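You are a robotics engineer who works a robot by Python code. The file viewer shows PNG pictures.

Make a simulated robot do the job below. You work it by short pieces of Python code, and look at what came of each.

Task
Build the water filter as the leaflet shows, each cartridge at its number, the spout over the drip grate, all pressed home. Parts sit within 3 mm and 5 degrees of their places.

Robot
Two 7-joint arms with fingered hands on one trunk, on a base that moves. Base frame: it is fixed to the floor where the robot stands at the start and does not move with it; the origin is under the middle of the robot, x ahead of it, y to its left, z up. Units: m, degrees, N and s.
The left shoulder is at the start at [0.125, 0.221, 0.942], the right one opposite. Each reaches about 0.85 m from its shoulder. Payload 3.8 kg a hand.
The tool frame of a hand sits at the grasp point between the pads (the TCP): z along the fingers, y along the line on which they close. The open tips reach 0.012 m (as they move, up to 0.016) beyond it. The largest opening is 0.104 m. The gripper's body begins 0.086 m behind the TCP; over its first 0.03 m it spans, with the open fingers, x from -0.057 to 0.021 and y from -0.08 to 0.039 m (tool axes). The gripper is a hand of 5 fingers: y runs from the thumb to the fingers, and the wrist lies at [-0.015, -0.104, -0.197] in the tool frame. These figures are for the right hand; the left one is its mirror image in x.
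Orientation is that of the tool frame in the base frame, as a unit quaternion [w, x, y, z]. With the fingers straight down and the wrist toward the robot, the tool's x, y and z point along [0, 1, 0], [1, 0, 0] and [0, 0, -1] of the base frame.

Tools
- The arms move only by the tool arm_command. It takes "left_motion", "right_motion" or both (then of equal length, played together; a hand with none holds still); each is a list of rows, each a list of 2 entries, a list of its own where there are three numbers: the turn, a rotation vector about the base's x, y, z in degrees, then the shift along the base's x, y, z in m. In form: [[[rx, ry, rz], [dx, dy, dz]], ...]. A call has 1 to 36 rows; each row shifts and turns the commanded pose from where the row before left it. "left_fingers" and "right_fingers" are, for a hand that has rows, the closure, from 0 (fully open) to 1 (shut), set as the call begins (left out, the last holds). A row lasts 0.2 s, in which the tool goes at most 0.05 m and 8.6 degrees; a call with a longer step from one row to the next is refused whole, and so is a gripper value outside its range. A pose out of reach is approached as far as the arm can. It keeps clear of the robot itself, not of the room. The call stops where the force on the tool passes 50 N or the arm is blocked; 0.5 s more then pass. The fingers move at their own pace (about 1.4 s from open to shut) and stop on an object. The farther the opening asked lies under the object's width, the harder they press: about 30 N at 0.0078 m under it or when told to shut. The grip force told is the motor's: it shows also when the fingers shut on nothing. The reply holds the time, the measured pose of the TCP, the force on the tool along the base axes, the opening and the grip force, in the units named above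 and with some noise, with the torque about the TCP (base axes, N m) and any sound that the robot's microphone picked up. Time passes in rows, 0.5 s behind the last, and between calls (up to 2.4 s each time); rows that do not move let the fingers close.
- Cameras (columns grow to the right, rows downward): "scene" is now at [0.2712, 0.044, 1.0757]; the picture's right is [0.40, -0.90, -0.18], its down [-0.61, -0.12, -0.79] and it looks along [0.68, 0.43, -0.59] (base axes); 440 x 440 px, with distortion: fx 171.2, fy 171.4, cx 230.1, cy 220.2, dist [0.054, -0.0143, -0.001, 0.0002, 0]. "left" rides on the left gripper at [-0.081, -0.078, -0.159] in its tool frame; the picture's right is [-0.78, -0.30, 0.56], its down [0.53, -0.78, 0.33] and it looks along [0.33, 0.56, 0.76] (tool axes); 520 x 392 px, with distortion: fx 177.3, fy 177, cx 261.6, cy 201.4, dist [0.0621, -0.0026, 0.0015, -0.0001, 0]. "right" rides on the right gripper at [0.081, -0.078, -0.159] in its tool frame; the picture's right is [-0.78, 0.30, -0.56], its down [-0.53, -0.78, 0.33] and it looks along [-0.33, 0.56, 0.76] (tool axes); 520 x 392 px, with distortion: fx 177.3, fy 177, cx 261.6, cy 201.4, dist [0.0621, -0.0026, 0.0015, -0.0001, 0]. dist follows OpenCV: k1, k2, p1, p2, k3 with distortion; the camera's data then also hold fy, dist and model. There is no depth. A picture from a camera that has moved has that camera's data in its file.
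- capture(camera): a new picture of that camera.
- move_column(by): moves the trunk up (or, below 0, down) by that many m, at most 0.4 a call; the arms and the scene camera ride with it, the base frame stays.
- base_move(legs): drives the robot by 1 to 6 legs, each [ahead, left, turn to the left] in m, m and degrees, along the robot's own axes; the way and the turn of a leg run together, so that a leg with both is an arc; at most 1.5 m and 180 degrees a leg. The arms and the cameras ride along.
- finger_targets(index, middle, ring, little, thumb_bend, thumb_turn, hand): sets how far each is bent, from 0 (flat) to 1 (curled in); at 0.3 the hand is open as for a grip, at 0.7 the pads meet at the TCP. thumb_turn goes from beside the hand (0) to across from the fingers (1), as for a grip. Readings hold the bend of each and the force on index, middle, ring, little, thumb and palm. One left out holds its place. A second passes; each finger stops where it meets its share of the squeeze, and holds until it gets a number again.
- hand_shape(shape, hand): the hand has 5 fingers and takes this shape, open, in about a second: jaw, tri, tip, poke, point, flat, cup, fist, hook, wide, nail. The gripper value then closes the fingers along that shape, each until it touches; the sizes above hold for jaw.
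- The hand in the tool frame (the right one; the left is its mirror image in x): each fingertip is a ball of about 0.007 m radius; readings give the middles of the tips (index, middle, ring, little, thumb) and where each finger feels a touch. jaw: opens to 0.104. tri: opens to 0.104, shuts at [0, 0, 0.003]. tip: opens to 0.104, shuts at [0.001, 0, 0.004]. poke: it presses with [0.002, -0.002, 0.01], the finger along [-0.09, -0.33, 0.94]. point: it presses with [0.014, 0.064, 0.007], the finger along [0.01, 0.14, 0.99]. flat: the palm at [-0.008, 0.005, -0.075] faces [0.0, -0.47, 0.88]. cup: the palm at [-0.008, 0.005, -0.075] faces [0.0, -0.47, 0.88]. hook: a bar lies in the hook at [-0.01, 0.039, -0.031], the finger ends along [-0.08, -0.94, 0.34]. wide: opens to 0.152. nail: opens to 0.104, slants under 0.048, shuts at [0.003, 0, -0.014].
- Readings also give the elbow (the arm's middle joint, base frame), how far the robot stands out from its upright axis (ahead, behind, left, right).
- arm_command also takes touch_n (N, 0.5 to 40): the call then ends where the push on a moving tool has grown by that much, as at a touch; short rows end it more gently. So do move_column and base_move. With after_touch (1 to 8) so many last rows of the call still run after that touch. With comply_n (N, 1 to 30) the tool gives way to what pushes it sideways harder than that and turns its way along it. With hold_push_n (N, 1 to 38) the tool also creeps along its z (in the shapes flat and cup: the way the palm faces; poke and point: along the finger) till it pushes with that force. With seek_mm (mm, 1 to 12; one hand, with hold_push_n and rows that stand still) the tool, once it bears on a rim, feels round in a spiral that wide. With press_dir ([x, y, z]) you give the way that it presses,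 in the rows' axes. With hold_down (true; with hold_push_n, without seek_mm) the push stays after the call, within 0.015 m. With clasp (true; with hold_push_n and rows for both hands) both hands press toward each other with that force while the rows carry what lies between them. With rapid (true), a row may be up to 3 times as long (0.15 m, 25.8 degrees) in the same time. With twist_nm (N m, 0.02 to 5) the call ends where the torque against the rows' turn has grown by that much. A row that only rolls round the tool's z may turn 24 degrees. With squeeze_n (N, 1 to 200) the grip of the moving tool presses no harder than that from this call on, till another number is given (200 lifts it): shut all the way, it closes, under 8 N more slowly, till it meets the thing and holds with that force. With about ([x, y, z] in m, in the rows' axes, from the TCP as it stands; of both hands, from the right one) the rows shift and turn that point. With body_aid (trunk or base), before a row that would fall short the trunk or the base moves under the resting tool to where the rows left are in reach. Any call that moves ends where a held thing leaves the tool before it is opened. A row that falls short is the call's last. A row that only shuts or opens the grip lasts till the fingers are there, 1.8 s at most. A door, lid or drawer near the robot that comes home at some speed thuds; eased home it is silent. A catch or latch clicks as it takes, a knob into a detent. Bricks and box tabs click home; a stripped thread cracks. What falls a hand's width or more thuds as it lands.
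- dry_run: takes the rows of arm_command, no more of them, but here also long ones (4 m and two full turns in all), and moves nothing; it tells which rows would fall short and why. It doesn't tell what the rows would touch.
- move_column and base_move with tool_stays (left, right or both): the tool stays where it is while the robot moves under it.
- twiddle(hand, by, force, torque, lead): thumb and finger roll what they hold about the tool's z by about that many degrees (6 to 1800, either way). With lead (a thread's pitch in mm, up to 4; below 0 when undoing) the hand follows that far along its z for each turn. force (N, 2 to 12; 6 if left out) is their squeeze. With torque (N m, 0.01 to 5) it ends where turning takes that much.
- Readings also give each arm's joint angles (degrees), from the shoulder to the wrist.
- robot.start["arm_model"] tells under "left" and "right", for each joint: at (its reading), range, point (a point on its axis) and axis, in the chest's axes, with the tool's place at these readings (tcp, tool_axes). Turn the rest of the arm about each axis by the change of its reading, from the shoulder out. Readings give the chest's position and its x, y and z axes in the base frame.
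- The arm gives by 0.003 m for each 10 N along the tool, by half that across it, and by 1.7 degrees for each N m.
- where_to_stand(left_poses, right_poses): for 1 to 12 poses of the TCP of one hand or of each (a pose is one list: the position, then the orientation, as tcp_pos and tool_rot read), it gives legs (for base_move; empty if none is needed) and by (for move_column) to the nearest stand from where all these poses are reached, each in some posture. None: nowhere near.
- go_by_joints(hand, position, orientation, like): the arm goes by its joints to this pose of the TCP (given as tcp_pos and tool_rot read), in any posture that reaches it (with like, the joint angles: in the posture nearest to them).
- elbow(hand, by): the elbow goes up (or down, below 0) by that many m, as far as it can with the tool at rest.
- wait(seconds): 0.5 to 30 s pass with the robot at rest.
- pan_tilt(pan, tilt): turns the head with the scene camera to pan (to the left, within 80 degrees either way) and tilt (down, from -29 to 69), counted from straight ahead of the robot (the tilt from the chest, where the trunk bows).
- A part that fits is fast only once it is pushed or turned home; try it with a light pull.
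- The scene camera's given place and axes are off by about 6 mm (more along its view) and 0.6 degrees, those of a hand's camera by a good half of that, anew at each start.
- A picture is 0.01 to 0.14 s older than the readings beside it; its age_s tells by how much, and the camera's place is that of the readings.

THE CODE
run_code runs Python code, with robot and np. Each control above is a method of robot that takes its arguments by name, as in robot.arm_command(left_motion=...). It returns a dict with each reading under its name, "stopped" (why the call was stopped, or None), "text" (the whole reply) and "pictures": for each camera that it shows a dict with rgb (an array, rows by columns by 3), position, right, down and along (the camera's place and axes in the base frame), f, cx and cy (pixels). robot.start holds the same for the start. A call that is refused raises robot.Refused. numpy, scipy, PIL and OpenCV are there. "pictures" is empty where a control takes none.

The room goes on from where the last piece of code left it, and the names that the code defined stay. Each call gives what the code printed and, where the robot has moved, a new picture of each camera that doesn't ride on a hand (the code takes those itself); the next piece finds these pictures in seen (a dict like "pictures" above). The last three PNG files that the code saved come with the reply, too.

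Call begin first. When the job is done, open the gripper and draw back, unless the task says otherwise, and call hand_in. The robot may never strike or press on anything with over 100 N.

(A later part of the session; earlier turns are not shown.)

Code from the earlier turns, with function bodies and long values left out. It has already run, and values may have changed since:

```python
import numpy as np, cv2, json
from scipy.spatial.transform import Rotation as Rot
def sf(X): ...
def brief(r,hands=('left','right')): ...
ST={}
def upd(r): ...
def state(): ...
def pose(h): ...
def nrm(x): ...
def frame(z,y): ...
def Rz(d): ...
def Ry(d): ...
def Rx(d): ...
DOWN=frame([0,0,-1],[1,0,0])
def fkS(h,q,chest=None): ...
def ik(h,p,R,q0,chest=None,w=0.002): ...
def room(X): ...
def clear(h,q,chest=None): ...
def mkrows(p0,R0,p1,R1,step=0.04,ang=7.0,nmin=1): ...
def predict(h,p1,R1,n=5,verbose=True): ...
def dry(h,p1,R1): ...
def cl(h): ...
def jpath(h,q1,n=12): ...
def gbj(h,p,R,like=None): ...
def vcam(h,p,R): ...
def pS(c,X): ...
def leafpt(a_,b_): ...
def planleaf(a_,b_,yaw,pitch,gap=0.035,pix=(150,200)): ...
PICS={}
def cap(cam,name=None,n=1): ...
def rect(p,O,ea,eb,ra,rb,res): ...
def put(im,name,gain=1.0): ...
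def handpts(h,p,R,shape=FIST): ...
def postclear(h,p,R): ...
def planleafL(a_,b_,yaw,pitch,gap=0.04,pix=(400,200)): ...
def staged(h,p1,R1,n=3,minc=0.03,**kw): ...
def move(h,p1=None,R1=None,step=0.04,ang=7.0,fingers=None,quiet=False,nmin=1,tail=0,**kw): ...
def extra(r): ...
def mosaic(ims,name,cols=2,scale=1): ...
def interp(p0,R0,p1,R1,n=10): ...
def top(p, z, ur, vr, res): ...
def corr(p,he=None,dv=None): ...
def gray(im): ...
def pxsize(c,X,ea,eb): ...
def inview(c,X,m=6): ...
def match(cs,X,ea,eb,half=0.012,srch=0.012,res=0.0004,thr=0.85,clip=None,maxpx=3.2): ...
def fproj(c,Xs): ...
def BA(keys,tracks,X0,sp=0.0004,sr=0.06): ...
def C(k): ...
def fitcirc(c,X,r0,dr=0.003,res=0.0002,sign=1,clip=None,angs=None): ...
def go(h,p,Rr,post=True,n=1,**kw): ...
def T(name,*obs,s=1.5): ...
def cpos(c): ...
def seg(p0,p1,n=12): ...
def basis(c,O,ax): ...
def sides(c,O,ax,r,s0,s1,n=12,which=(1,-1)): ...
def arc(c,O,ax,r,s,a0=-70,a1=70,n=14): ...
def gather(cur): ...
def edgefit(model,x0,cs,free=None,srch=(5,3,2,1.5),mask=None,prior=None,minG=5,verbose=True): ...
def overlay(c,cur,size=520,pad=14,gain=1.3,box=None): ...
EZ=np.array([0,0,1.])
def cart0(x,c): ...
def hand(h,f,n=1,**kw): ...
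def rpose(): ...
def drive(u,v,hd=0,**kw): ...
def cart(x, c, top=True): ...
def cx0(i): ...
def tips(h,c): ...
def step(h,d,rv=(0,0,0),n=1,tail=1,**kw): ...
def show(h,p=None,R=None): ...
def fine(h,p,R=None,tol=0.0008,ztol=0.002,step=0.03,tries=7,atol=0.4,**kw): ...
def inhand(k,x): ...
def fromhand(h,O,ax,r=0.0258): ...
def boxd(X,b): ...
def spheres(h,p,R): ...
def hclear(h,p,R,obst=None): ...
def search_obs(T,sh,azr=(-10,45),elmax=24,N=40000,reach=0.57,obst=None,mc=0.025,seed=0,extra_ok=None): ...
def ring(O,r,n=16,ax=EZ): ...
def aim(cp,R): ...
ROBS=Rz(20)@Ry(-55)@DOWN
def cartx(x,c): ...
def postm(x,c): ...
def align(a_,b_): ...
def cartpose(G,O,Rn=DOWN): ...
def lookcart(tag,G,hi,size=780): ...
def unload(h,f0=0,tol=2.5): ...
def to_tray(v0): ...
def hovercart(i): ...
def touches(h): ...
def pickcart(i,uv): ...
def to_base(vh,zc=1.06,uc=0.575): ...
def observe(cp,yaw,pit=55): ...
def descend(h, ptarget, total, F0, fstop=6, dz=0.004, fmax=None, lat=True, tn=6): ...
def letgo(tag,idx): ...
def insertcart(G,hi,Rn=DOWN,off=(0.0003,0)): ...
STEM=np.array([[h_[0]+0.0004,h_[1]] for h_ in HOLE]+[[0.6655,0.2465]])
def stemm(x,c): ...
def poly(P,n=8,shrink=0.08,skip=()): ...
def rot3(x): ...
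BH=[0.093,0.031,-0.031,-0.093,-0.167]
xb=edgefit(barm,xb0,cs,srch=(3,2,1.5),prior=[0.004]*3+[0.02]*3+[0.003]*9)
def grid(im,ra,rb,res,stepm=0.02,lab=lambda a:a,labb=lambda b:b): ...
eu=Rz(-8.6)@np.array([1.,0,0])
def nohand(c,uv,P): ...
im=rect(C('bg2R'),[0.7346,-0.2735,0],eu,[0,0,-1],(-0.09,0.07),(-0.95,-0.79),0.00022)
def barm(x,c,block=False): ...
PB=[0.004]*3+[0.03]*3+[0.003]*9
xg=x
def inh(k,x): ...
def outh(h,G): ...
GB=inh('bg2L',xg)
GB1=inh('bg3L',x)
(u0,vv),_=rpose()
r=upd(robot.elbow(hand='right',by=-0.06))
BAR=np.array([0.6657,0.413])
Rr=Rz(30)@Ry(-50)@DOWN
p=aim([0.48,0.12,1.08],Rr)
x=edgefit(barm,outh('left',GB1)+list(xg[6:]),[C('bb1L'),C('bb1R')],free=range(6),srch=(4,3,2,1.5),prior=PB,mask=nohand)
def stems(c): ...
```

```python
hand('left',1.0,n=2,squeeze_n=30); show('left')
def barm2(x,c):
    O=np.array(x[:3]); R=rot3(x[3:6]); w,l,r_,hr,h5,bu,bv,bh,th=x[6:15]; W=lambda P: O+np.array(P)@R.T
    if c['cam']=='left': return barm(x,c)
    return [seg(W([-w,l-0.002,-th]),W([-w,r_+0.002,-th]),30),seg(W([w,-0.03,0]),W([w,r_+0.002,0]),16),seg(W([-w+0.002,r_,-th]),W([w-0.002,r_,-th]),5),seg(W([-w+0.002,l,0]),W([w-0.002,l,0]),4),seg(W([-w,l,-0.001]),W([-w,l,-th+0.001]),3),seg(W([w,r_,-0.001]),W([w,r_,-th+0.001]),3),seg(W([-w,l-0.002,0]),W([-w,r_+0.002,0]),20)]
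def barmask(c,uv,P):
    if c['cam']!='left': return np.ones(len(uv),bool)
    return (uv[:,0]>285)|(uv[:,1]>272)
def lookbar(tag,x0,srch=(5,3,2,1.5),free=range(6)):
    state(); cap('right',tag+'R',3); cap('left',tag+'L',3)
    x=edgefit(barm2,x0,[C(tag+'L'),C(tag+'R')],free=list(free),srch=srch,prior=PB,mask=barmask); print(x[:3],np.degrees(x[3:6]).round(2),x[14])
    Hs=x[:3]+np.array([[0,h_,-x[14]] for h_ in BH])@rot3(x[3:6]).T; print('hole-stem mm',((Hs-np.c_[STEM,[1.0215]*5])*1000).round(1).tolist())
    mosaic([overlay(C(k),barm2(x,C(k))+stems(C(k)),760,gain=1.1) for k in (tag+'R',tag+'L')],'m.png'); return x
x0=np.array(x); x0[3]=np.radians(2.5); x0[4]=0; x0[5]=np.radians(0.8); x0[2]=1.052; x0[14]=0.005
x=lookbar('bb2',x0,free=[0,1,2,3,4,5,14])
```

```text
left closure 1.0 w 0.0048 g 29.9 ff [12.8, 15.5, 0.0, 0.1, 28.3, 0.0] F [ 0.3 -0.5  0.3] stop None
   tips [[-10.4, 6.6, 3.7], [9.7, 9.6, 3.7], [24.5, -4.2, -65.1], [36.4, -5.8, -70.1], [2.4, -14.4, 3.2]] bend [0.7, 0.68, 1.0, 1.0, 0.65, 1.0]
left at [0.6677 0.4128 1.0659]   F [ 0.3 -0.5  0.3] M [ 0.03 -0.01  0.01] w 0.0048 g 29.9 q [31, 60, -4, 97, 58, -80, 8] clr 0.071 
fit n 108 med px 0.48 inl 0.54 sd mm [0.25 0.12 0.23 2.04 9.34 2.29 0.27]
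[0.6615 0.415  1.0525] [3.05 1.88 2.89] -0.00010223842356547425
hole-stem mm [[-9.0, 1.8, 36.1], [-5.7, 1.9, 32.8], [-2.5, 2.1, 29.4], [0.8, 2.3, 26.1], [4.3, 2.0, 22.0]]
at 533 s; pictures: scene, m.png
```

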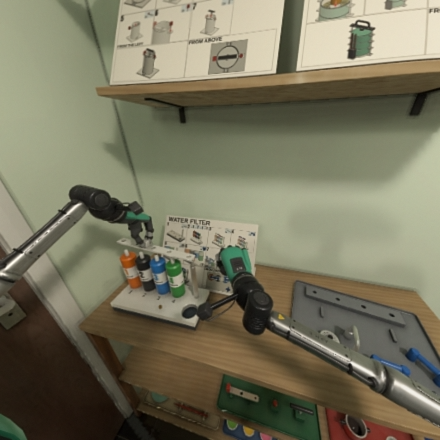

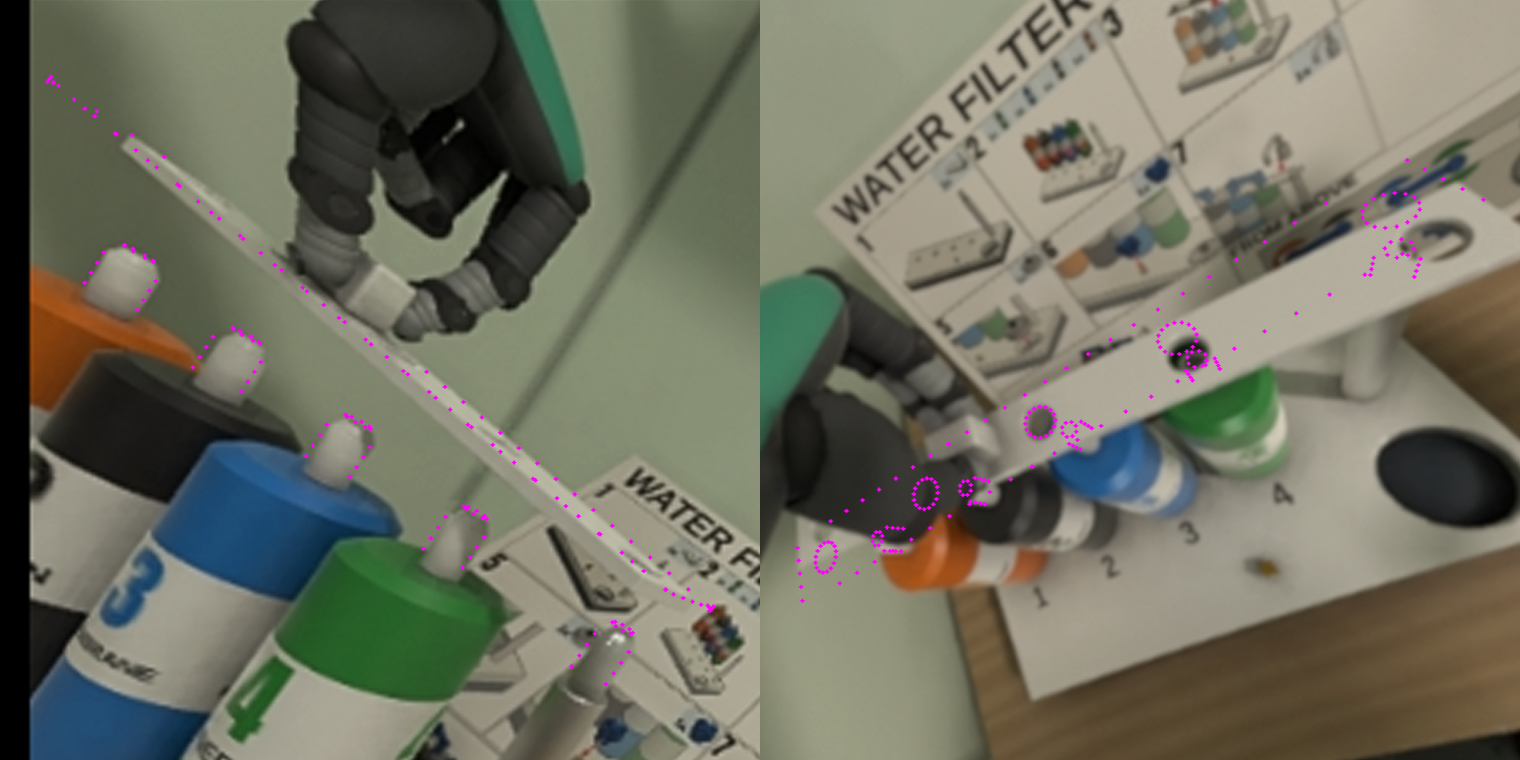

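```python
def score(model,x,cs,mask=None):
    tot=0
    for c in cs:
        P,Tn=gather(model(x,c)); uv=fproj(c,P); tn=fproj(c,P+Tn*1e-4)-uv; tn/=np.linalg.norm(tn,axis=1,keepdims=True)+1e-12; N=np.c_[-tn[:,1],tn[:,0]]
        im=np.asarray(c['rgb']).astype(np.float32); g=lambda q_: cv2.remap(im,q_[:,0,None].astype(np.float32),q_[:,1,None].astype(np.float32),cv2.INTER_LINEAR)[:,0]
        G=np.minimum(np.linalg.norm(g(uv+N*0.8)-g(uv-N*0.8),axis=1),35)
        if mask is not None: G=G*mask(c,uv,P)
        tot+=G.sum()
    return tot
def barsearch(tag,x0,yaws,rolls):
    out=[]; cs=[C(tag+'L'),C(tag+'R')]
    for yw in yaws:
        for ro in rolls:
            xs=np.array(x0); xs[3]=np.radians(ro); xs[4]=0; xs[5]=np.radians(yw)
            xf=edgefit(barm2,xs,cs,free=range(6),srch=(4,2.5,1.5),prior=PB,mask=barmask,verbose=False); out.append((score(barm2,xf,cs,barmask),xf))
    out.sort(key=lambda o:-o[0])
    for s_,xf in out[:4]: print(round(s_),xf[:3],np.degrees(xf[3:6]).round(2))
    return out[0][1]
for i in range(2): state(); print(ST['left_gripper_width'],ST['left_fingertips'],touches('left'),ST['left_finger forces'])
x0[:3]=[0.6635,0.4135,1.052]
x=barsearch('bb2',x0,(-6,-4,-2),(1.5,3))
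x=lookbar('bb3',x,srch=(3,2,1.5))
```

```text
0.0057 [[-0.005, 0.0086, 0.0038], [0.0088, 0.0096, 0.0037], [0.0245, -0.0042, -0.0651], [0.0364, -0.0058, -0.0701], [0.0031, -0.0128, 0.0028]] ['left_touch: [[-0.0037, 0.005, 0.0039], [0.0091, 0.0053, 0.0042], -, -, [0.0029, -0.0088, 0.0033]]'] [15.0, 15.0, 0.0, 0.0, 29.9, 0.0]
0.0057 [[-0.005, 0.0086, 0.0038], [0.0088, 0.0096, 0.0037], [0.0245, -0.0042, -0.0651], [0.0364, -0.0058, -0.0701], [0.0031, -0.0128, 0.0028]] ['left_touch: [[-0.0043, 0.0054, 0.0038], [0.0091, 0.0045, 0.0043], -, -, [0.0035, -0.0091, 0.0027]]'] [15.0, 15.0, 0.0, 0.1, 29.9, 0.0]
4816 [0.6643 0.4154 1.0529] [ 2.43  1.7  -4.03]
4813 [0.6643 0.4154 1.0529] [ 2.43  1.68 -4.03]
4813 [0.6643 0.4154 1.0529] [ 2.43  1.68 -4.04]
4810 [0.6643 0.4154 1.0529] [ 2.43  1.69 -4.04]
fit n 153 med px 0.22 inl 0.76 sd mm [0.12 0.1  0.09 0.85 4.55 1.32]
[0.6644 0.415  1.0529] [ 2.65  1.89 -2.59] 0.005
hole-stem mm [[2.6, 2.1, 30.7], [-0.1, 2.2, 27.8], [-2.7, 2.3, 25.0], [-5.4, 2.5, 22.2], [-9.0, 2.1, 18.9]]
at 535 s; pictures: scene, m.png
```

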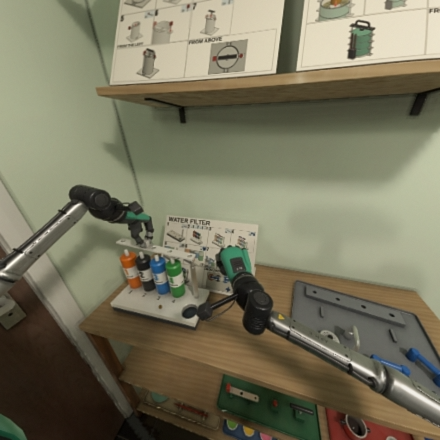

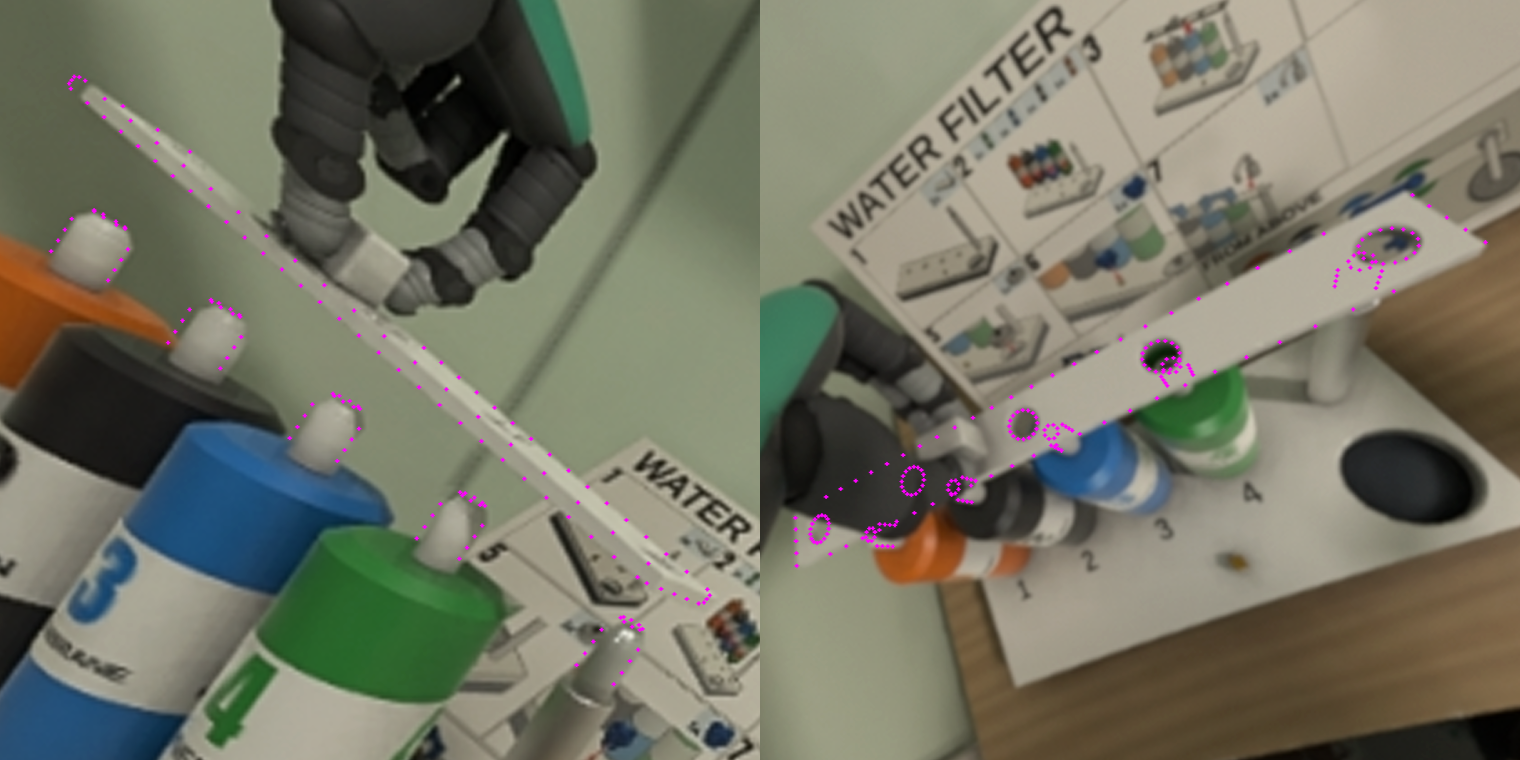

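```python
def target(G,O,R=np.eye(3)): Rh=R@G[1].T; return np.array(O)-Rh@G[0],Rh
GB=inh('bb3L',x); XB=list(x[6:])
p,Rr=target(GB,[BAR[0],BAR[1],1.0215+0.005+0.010]); fine('left',p,Rr,step=0.006,touch_n=3,atol=0.25)
x=lookbar('bb4',outh('left',GB)+XB,srch=(4,3,2,1.5)); GB=inh('bb4L',x); print(touches('left'))
```

```text
left at [0.669  0.4112 1.0483] err [ 0.3 -0.3 -1.4] rot [ 0.1 -0.   0.2] F [ 0.4  0.5 -0.8] M [0.04 0.01 0.02] w 0.0055 g 30.0 q [25, 60, -1, 98, 58, -76, 11] clr 0.066 
fit n 115 med px 0.28 inl 0.62 sd mm [0.29 0.19 0.14 1.15 5.3  2.45]
[0.6697 0.4121 1.0344] [-1.07  0.02  0.12] 0.005
hole-stem mm [[3.7, -1.0, 6.1], [4.0, -1.0, 7.3], [4.3, -1.0, 8.4], [4.6, -1.0, 9.6], [4.6, -1.4, 11.0]]
['left_touch: [[-0.0052, 0.0055, 0.0035], [0.0082, 0.0036, 0.0028], -, -, [0.0018, -0.009, 0.003]]']
at 537 s; pictures: scene, m.png
```

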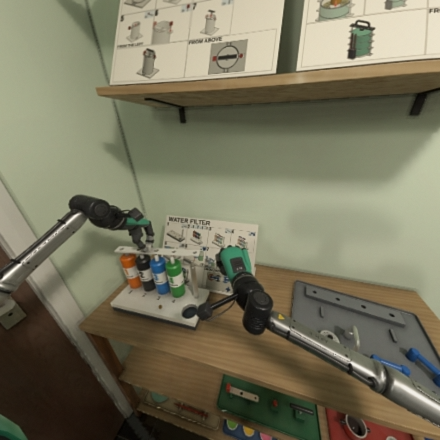

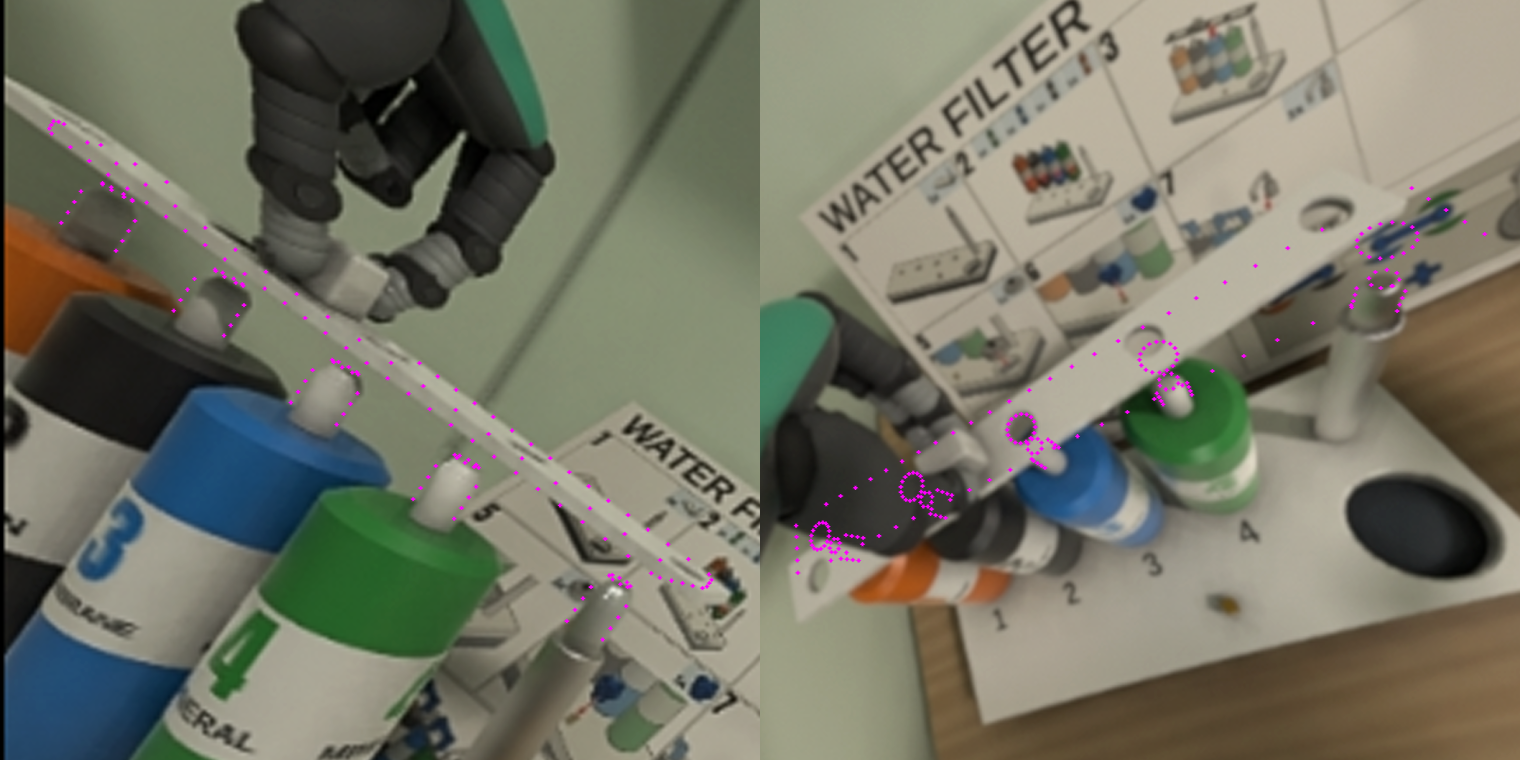

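```python
def barfit(cs,x0,yaws=np.arange(-9,9.1,1.0),rolls=(-3,-1.5,0,1.5,3),top=3):
    cand=[]
    for yw in yaws:
        for ro in rolls:
            for du in (-0.002,0,0.002):
                xs=np.array(x0); xs[3]+=np.radians(ro); xs[5]+=np.radians(yw); xs[0]+=du; cand.append((score(barm2,xs,cs,barmask),xs))
    cand.sort(key=lambda o:-o[0]); out=[]
    for s_,xs in cand[:top*3:3]+cand[1:3]:
        xf=edgefit(barm2,xs,cs,free=range(6),srch=(4,2.5,1.5),prior=PB,mask=barmask,verbose=False); out.append((score(barm2,xf,cs,barmask),xf))
    out.sort(key=lambda o:-o[0]); return out[0][1],out[0][0]
def lookbar(tag,G,n=2,pic=True):
    cap('right',tag+'R',n); cap('left',tag+'L',n); cs=[C(tag+'L'),C(tag+'R')]
    x,s_=barfit(cs,outh('left',G)+XB)
    Hs=x[:3]+np.array([[0,h_,-x[14]] for h_ in BH])@rot3(x[3:6]).T
    print('t',ST['time_s'],'score',round(s_),x[:3],np.degrees(x[3:6]).round(1),'holes',((Hs-np.c_[STEM,[1.0215]*5])*1000).round(1)[[0,2,4]].tolist(),'tips',(np.array(ST['left_fingertips'])[[0,1,4],:2]*1000).round(1).tolist())
    if pic: mosaic([overlay(C(k),barm2(x,C(k))+stems(C(k)),760,gain=1.1) for k in (tag+'R',tag+'L')],'m.png')
    return x,inh(tag+'L',x)
x,GB=lookbar('bb5',GB)
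for i in range(4):
    upd(robot.wait(seconds=1.5)); x,GB=lookbar('bb5',GB)
```

```text
t 537.2 score 5104 [0.6644 0.4116 1.0357] [ 1.1 -0.9  9.6] holes [[-17.0, -2.6, 10.8], [4.1, -0.9, 8.7], [26.9, 0.6, 6.3]] tips [[-4.2, 8.7], [9.7, 8.3], [0.3, -14.2]]
t 538.7 score 5283 [0.6642 0.4118 1.0357] [ 1.1 -1.2  8.3] holes [[-15.0, -2.1, 10.9], [3.3, -0.8, 8.6], [22.8, 0.2, 6.2]] tips [[-4.2, 8.7], [9.7, 8.3], [1.7, -14.9]]
t 540.2 score 3188 [0.6631 0.4123 1.0363] [ 2.2  1.  -0.5] holes [[-2.1, -0.6, 13.3], [-2.7, -0.5, 8.6], [-3.9, -0.9, 3.5]] tips [[-3.6, 7.6], [9.0, 10.3], [5.2, -13.6]]
t 541.7 score 4623 [0.6644 0.4138 1.0359] [ 1.   0.9 -2.9] holes [[3.1, 0.7, 11.0], [-2.8, 0.9, 8.8], [-9.7, 0.6, 6.4]] tips [[-3.6, 7.6], [9.5, 10.1], [3.6, -13.3]]
t 543.2 score 5178 [0.6641 0.4116 1.0358] [ 2.  -1.7  9.4] holes [[-16.9, -2.5, 12.3], [3.8, -0.8, 8.3], [25.9, 0.6, 3.9]] tips [[-3.5, 9.0], [8.2, 8.4], [0.8, -13.5]]
at 543 s; pictures: scene, m.png
```

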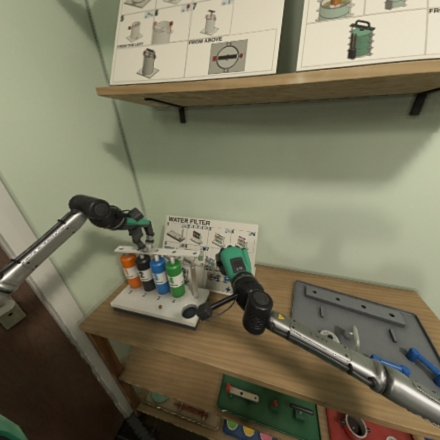

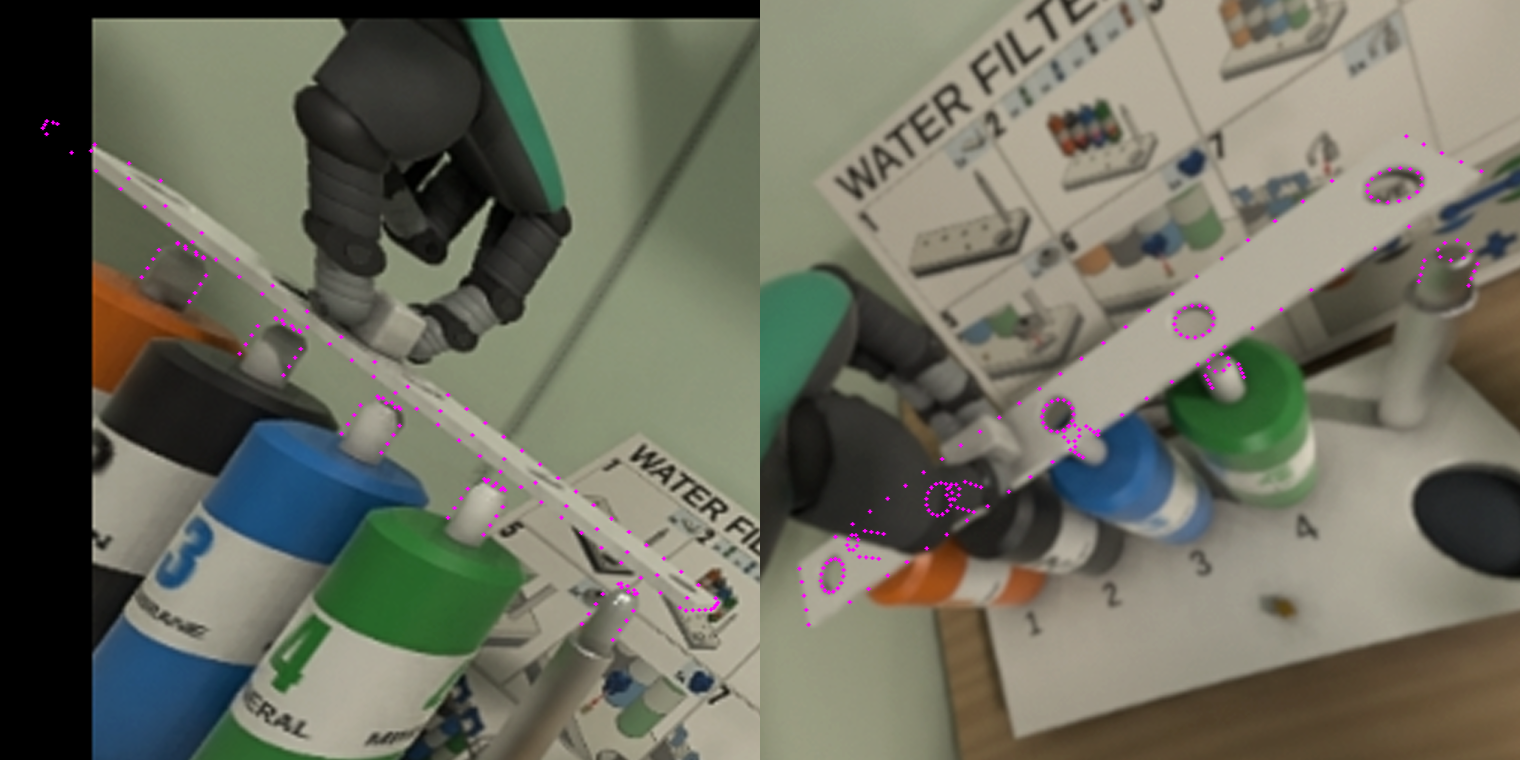

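```python
step('left',[0,0,0.015],n=3,tail=1,squeeze_n=16); show('left')
for i in range(6):
    upd(robot.wait(seconds=1.0)); x,GB=lookbar('bb5',GB,n=1); print('    ',ST['left_finger forces'],ST['left_bend'],touches('left'))
```

```text
left at [0.6703 0.41   1.0635]   F [-0.7 -0.  -1.4] M [-0.01  0.02 -0.01] w 0.0065 g 16.2 q [27, 60, -1, 98, 58, -78, 12] clr 0.068 
t 545.5 score 4966 [0.6642 0.4112 1.0511] [ 1.9 -0.1  4.3] holes [[-8.6, -2.0, 27.6], [1.1, -1.6, 23.6], [11.2, -1.6, 19.1]] tips [[-9.5, 10.7], [9.1, 9.4], [0.4, -13.8]]
     [6.2, 8.6, 0.0, 0.0, 14.7, 0.1] [0.67, 0.68, 1.0, 1.0, 0.65, 1.0] ['left_touch: [[-0.0103, 0.0051, 0.0039], [0.0092, 0.0049, 0.0034], -, -, [0.001, -0.0081, 0.0023]]']
t 546.5 score 5368 [0.6644 0.4102 1.0512] [ 2.7 -0.2  7.3] holes [[-13.3, -3.4, 29.1], [2.8, -2.2, 23.2], [20.0, -1.5, 16.8]] tips [[-9.5, 10.7], [7.8, 9.0], [-1.8, -14.1]]
     [6.4, 8.1, 0.1, 0.0, 14.5, 0.0] [0.67, 0.69, 1.0, 1.0, 0.65, 1.0] ['left_touch: [[-0.0101, 0.0058, 0.0039], [0.0081, 0.0038, 0.0035], -, -, [-0.0012, -0.0091, 0.0028]]']
t 547.5 score 5286 [0.6642 0.4102 1.0511] [ 2.5 -0.3  6.4] holes [[-12.0, -3.2, 28.6], [2.2, -2.3, 23.3], [17.3, -1.9, 17.4]] tips [[-9.5, 10.7], [7.8, 9.0], [-1.8, -14.1]]
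     [6.6, 8.0, 0.0, 0.1, 14.7, 0.0] [0.67, 0.69, 1.0, 1.0, 0.65, 1.0] ['left_touch: [[-0.0093, 0.0062, 0.0033], [0.0084, 0.0041, 0.0044], -, -, [-0.0009, -0.009, 0.003]]']
t 548.5 score 5307 [0.6642 0.4102 1.0511] [ 2.5 -0.3  6.4] holes [[-12.0, -3.2, 28.7], [2.2, -2.4, 23.3], [17.3, -1.9, 17.4]] tips [[-9.5, 10.7], [7.8, 9.0], [-1.8, -14.1]]
     [6.6, 8.1, 0.0, 0.1, 14.6, 0.0] [0.67, 0.69, 1.0, 1.0, 0.65, 1.0] ['left_touch: [[-0.0095, 0.0059, 0.0047], [0.0086, 0.0035, 0.0038], -, -, [-0.0014, -0.0092, 0.0035]]']
t 549.5 score 5225 [0.6642 0.4101 1.0512] [ 2.5 -0.3  6.4] holes [[-12.0, -3.4, 28.8], [2.2, -2.5, 23.4], [17.4, -2.0, 17.4]] tips [[-9.5, 10.7], [7.8, 9.0], [-1.8, -14.1]]
     [6.5, 8.2, 0.0, 0.0, 14.7, 0.1] [0.67, 0.69, 1.0, 1.0, 0.65, 1.0] ['left_touch: [[-0.01, 0.0056, 0.0039], [0.0084, 0.004, 0.0044], -, -, [-0.0012, -0.0093, 0.0037]]']
t 550.5 score 5142 [0.6642 0.4098 1.0511] [ 2.8 -0.4  8.7] holes [[-15.7, -4.2, 29.1], [3.4, -2.6, 23.1], [23.9, -1.4, 16.5]] tips [[-9.5, 10.7], [7.8, 7.4], [-1.8, -14.0]]
     [7.1, 7.4, 0.1, 0.0, 14.5, 0.1] [0.67, 0.69, 1.0, 1.0, 0.65, 1.0] ['left_touch: [[-0.0099, 0.0062, 0.0038], [0.0079, 0.0043, 0.003], -, -, [-0.002, -0.0094, 0.0032]]']
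at 550 s; pictures: scene, m.png
```

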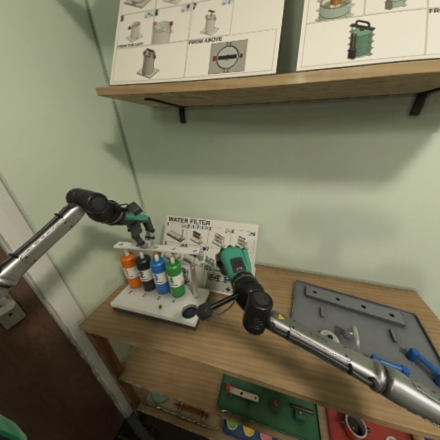

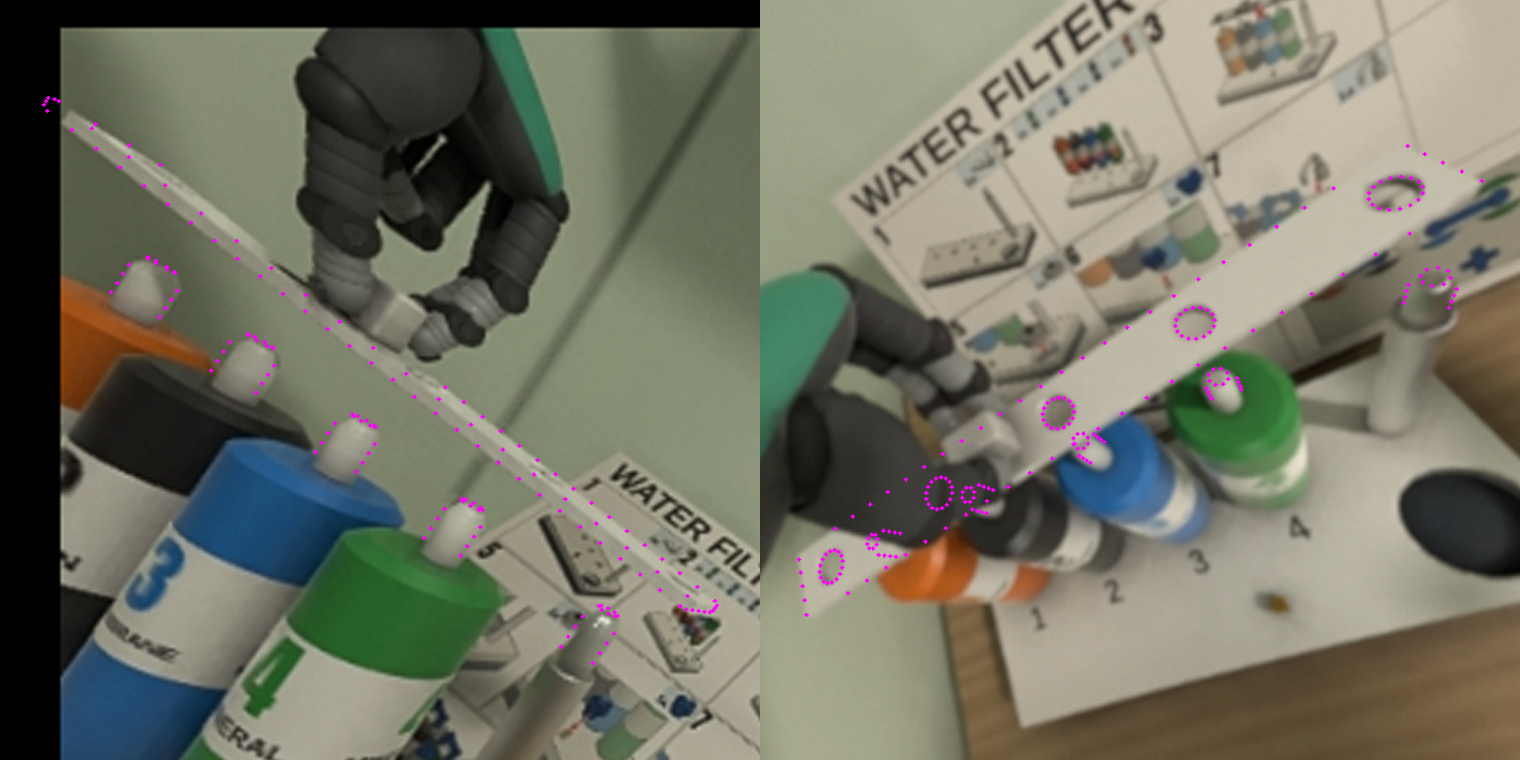

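```python
def barpose(roll,dz1):
    R=Rx(roll); O=np.r_[STEM[0],1.0215+dz1]-R@np.array([0,BH[0],-0.005]); return O,R
for it,dz in enumerate((0.012,0.005,0.004)):
    p,Rr=target(GB,*barpose(-2.5,dz)); r=move('left',p,Rr,step=0.01,tail=1,touch_n=3)
    x,GB=lookbar('bb5',GB,n=1)
```

```text
left at [0.671  0.4147 1.0558] err [-1.  1.  1.] 0.3 F [ 0.1 -0.5 -0.4] w 0.0062 g 16.2 q [28, 58, 1, 90, 69, -77, -2] 
t 551.6 score 5368 [0.665  0.4117 1.0425] [-2.5  0.1 -0. ] holes [[-0.8, -1.6, 11.9], [-0.5, -1.5, 17.4], [-0.6, -1.9, 23.4]] tips [[-9.5, 10.7], [7.8, 7.4], [-1.8, -14.0]]
left at [0.671  0.4154 1.0483] err [-0.9 -0.9 -0.5] 0.1 F [ 0.4  0.1 -0.5] w 0.0064 g 15.7 q [27, 58, 1, 90, 68, -76, -2] 
t 552.4 score 5345 [0.6676 0.4139 1.0343] [-3.  -0.5 -1.2] holes [[3.7, 0.5, 2.9], [1.5, 0.7, 9.5], [-1.4, 0.4, 16.7]] tips [[-9.5, 10.7], [9.8, 9.0], [-1.0, -14.0]]
left at [0.6698 0.4163 1.049 ] err [0.4 1.5 0.5] 0.2 F [-0.4  0.3  0. ] w 0.0065 g 15.8 q [27, 58, 1, 92, 67, -77, 0] 
t 553.2 score 5391 [0.6649 0.415  1.0351] [-2.8  0.2 -0.8] holes [[0.4, 1.7, 4.0], [-1.0, 1.8, 10.2], [-3.0, 1.5, 16.9]] tips [[-9.5, 10.7], [9.8, 9.0], [-0.7, -14.1]]
at 553 s; pictures: scene, m.png
```

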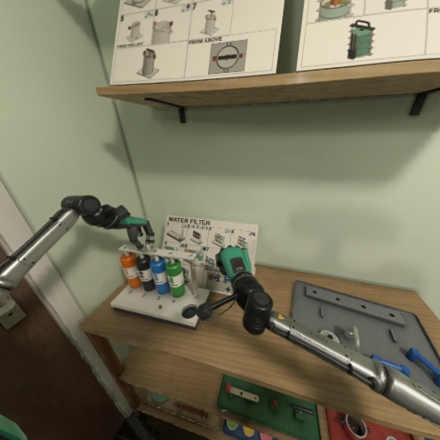

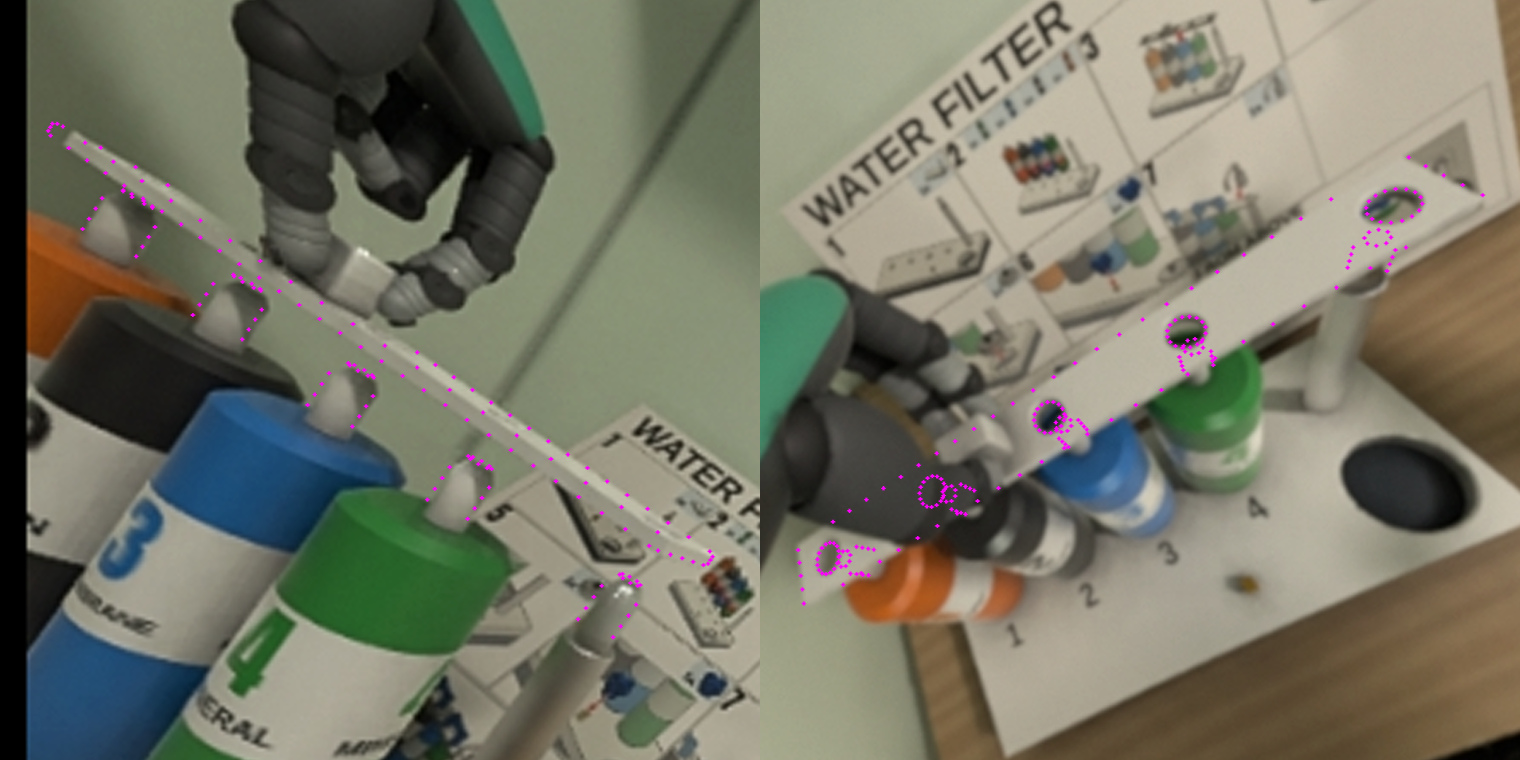

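```python
BIAS=np.array([-0.0008,0,0])
for dz in (0.0015,-0.004):
    O,Rb=barpose(-2.5,dz); p,Rr=target(GB,O+BIAS,Rb); r=move('left',p,Rr,step=0.004,tail=1,touch_n=3)
    x,GB=lookbar('bb5',GB,n=1)
    Hs=x[:3]+np.array([0,BH[0],-0.005])@rot3(x[3:6]).T
    if np.linalg.norm(Hs[:2]-STEM[0]-BIAS[:2])>0.0025: print('off'); break
```

```text
left at [0.6692 0.4114 1.0449] err [-0.7 -3.2 -1. ] 0.5 F [-0.3  0.  -1.1] w 0.0069 g 16.1 q [26, 58, 1, 92, 66, -76, 1] 
t 554.0 score 5482 [0.6655 0.4112 1.0315] [-2.9  0.4 -0.7] holes [[0.7, -2.1, 0.2], [-0.4, -2.0, 6.6], [-2.0, -2.3, 13.6]] tips [[-9.5, 10.7], [9.8, 9.0], [-0.7, -14.1]]
off
at 554 s; pictures: scene, m.png
```

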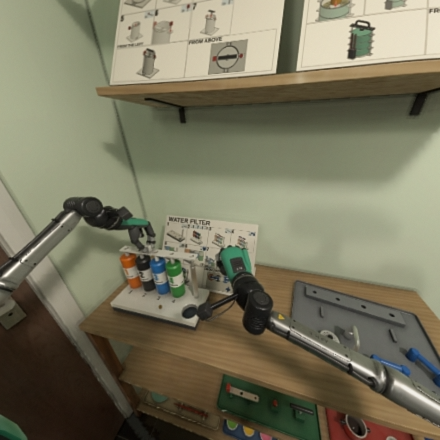

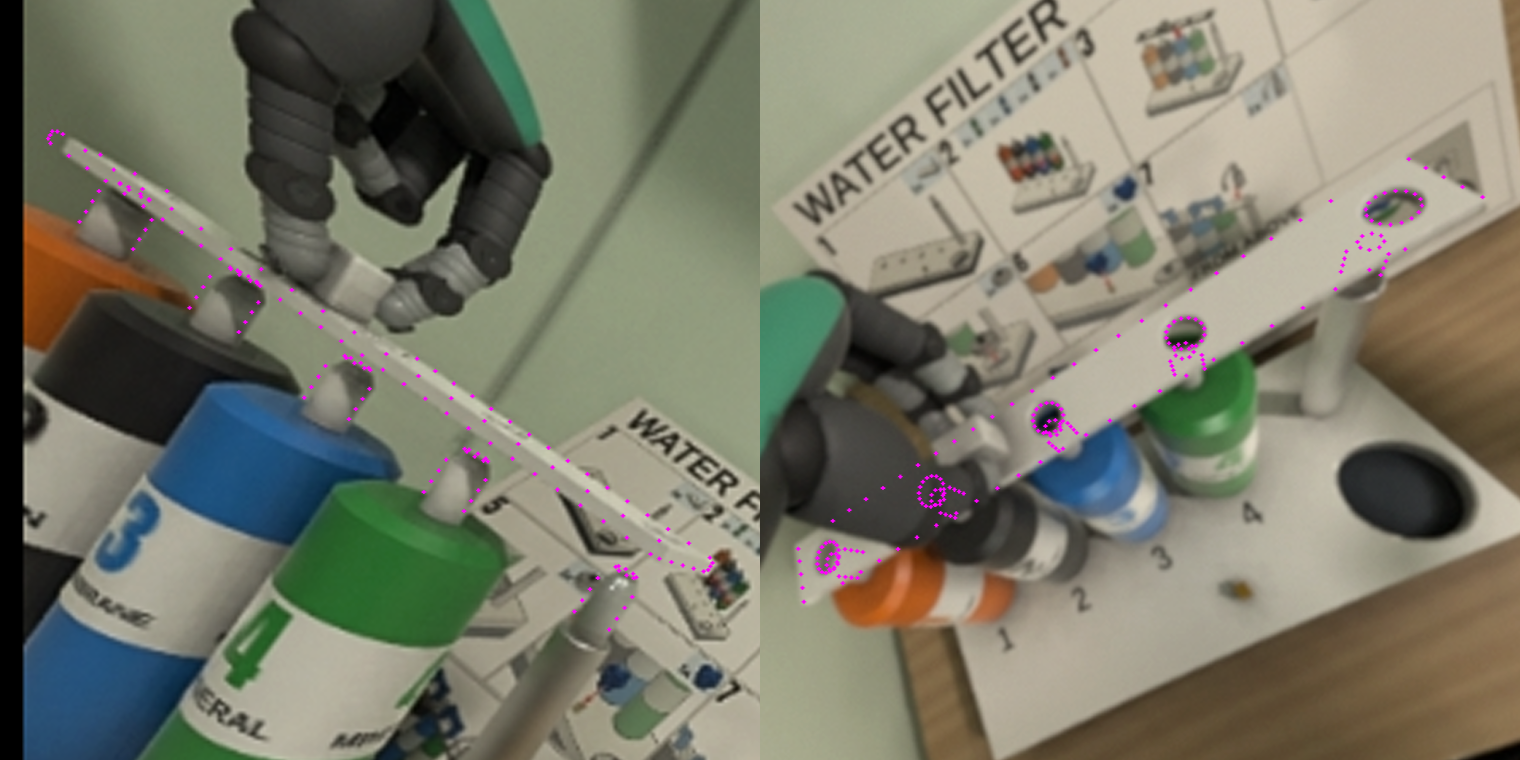

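```python
def holes(x): return x[:3]+np.array([[0,h_,-0.005] for h_ in BH])@rot3(x[3:6]).T-np.c_[STEM,[1.0215]*5]
def zipstep(dz,roll=None,gy=0.5,yaw=True):
    global x,GB
    p,Rr=pose('left'); e=np.r_[BAR+BIAS[:2]-x[:2],0]*0.55
    rv=np.array([0 if roll is None else (roll-np.degrees(x[3]))*0.7,-np.degrees(x[4])*0.4,-np.degrees(x[5])*gy if yaw else 0])
    r=step('left',e+[0,0,-dz],rv=rv,n=1,tail=1,touch_n=4); print('F',sf(r['left_contact_force']).round(1),r['stopped'] or '',end=' ')
    x,GB=lookbar('bb5',GB,n=1); return r
zipstep(0.0005)
for i in range(3):
    if np.linalg.norm(holes(x)[0,:2]-BIAS[:2])>0.003 and holes(x)[0,2]>-0.002: print('off'); break
    r=zipstep(0.0025)
    if r['stopped']: break
```

```text
F [-1.1 -0.2 -0.5]  t 554.6 score 5218 [0.6657 0.4143 1.0321] [-2.9  0.1 -0.7] holes [[0.9, 0.9, 0.9], [-0.2, 1.1, 7.1], [-1.8, 0.7, 14.0]] tips [[-9.5, 10.7], [9.8, 9.0], [-0.7, -14.1]]
F [ 0.8 -0.4 -0.8]  t 555.2 score 5433 [0.6649 0.4117 1.0294] [-2.8 -0.1 -0. ] holes [[-1.0, -1.6, -1.7], [-0.6, -1.5, 4.4], [-0.7, -1.8, 11.0]] tips [[-9.5, 10.7], [9.8, 9.0], [-0.7, -14.1]]
F [ 0.8  0.6 -0.3]  t 556.0 score 5299 [0.6636 0.4152 1.0274] [-2.8  0.7 -0.2] holes [[-2.1, 1.9, -3.6], [-2.1, 2.0, 2.4], [-2.5, 1.7, 9.0]] tips [[-9.5, 10.7], [9.8, 9.0], [-0.7, -14.1]]
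F [-0.8 -0.2 -0.7]  t 556.6 score 5269 [0.6665 0.4129 1.0244] [-2.6 -0.5  0.5] holes [[-0.2, -0.4, -6.3], [1.3, -0.2, -0.6], [2.6, -0.6, 5.5]] tips [[-8.7, 8.8], [8.0, 9.0], [-0.7, -14.1]]
at 557 s; pictures: scene, m.png
```

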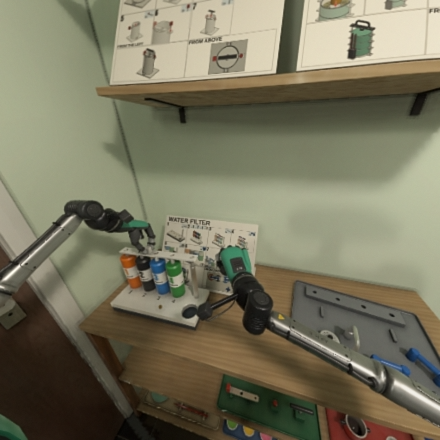

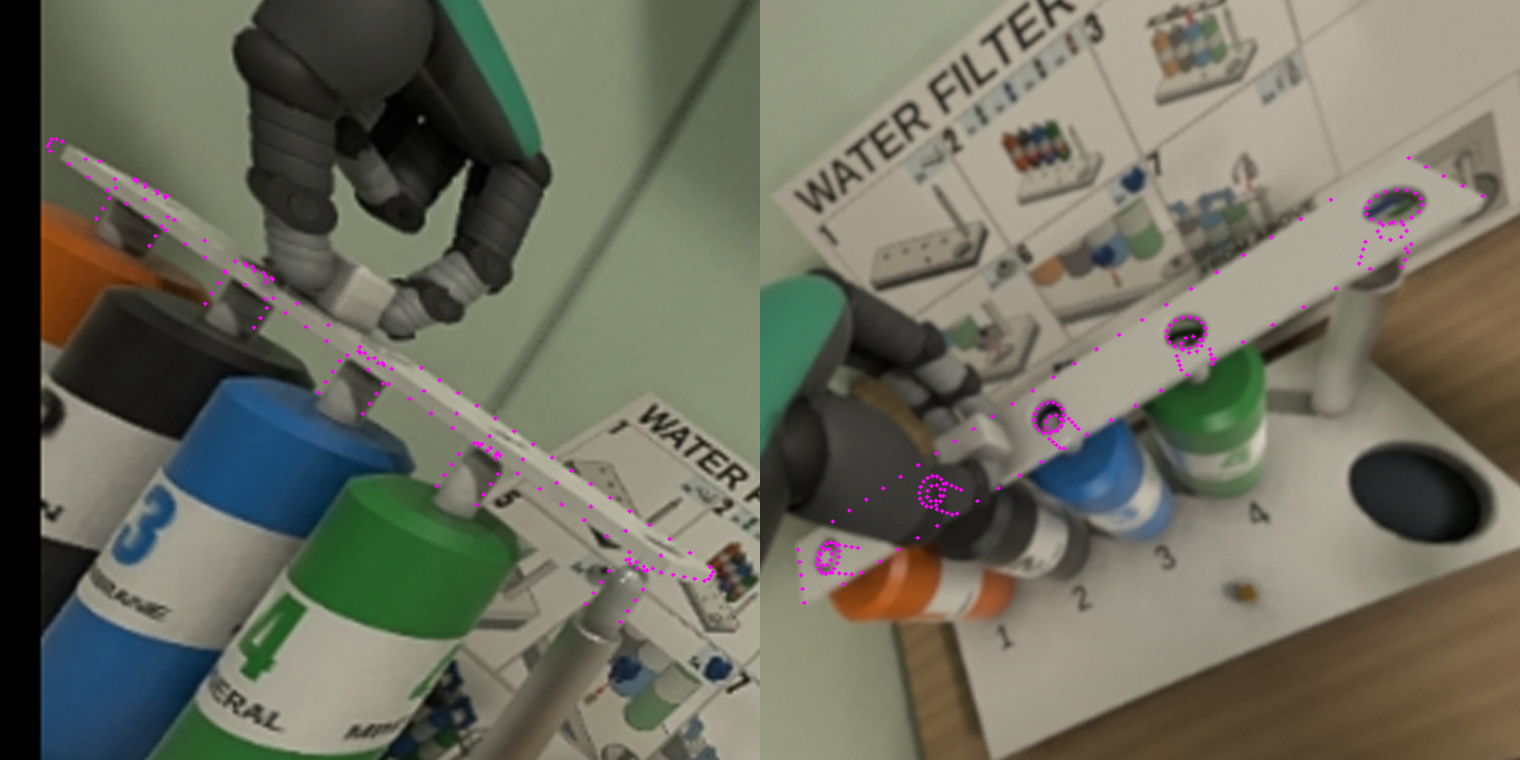

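```python
for roll in (-2.5,-2.2,-1.8,-1.2):
    r=zipstep(0.0025,roll=roll,gy=0.3)
    if r['stopped'] or sf(r['left_contact_force'])[2]>3 or abs(holes(x)[4,0])>0.005: break
```

```text
F [-0.3 -0.4  0.4]  t 557.5 score 5479 [0.6649 0.4118 1.0219] [-2.8 -0.4  0.1] holes [[-1.1, -1.5, -9.0], [-0.5, -1.4, -3.1], [-0.2, -1.7, 3.5]] tips [[-8.7, 8.8], [8.0, 9.0], [-0.7, -14.1]]
F [-0.5 -0.1  0.1]  t 558.1 score 5341 [0.6647 0.413  1.0192] [-2.3  0.2  0.2] holes [[-1.6, -0.3, -11.1], [-0.7, -0.2, -6.1], [-0.3, -0.5, -0.6]] tips [[-8.9, 10.3], [8.0, 9.0], [-1.0, -14.0]]
F [ 1.2  0.3 -0.5]  t 558.8 score 5231 [0.6635 0.4129 1.0168] [-2.8  0.3  0.4] holes [[-3.1, -0.4, -14.1], [-1.7, -0.3, -8.2], [-0.7, -0.6, -1.6]] tips [[-8.9, 10.3], [8.0, 9.0], [-1.0, -14.0]]
F [-1.7 -0.4  0.5]  t 559.7 score 4970 [0.6639 0.4127 1.0142] [-3.   0.7  0.2] holes [[-2.4, -0.7, -17.2], [-1.5, -0.5, -10.6], [-1.0, -0.8, -3.4]] tips [[-8.9, 10.3], [8.0, 9.0], [-1.0, -14.0]]
at 560 s; pictures: scene, m.png
```

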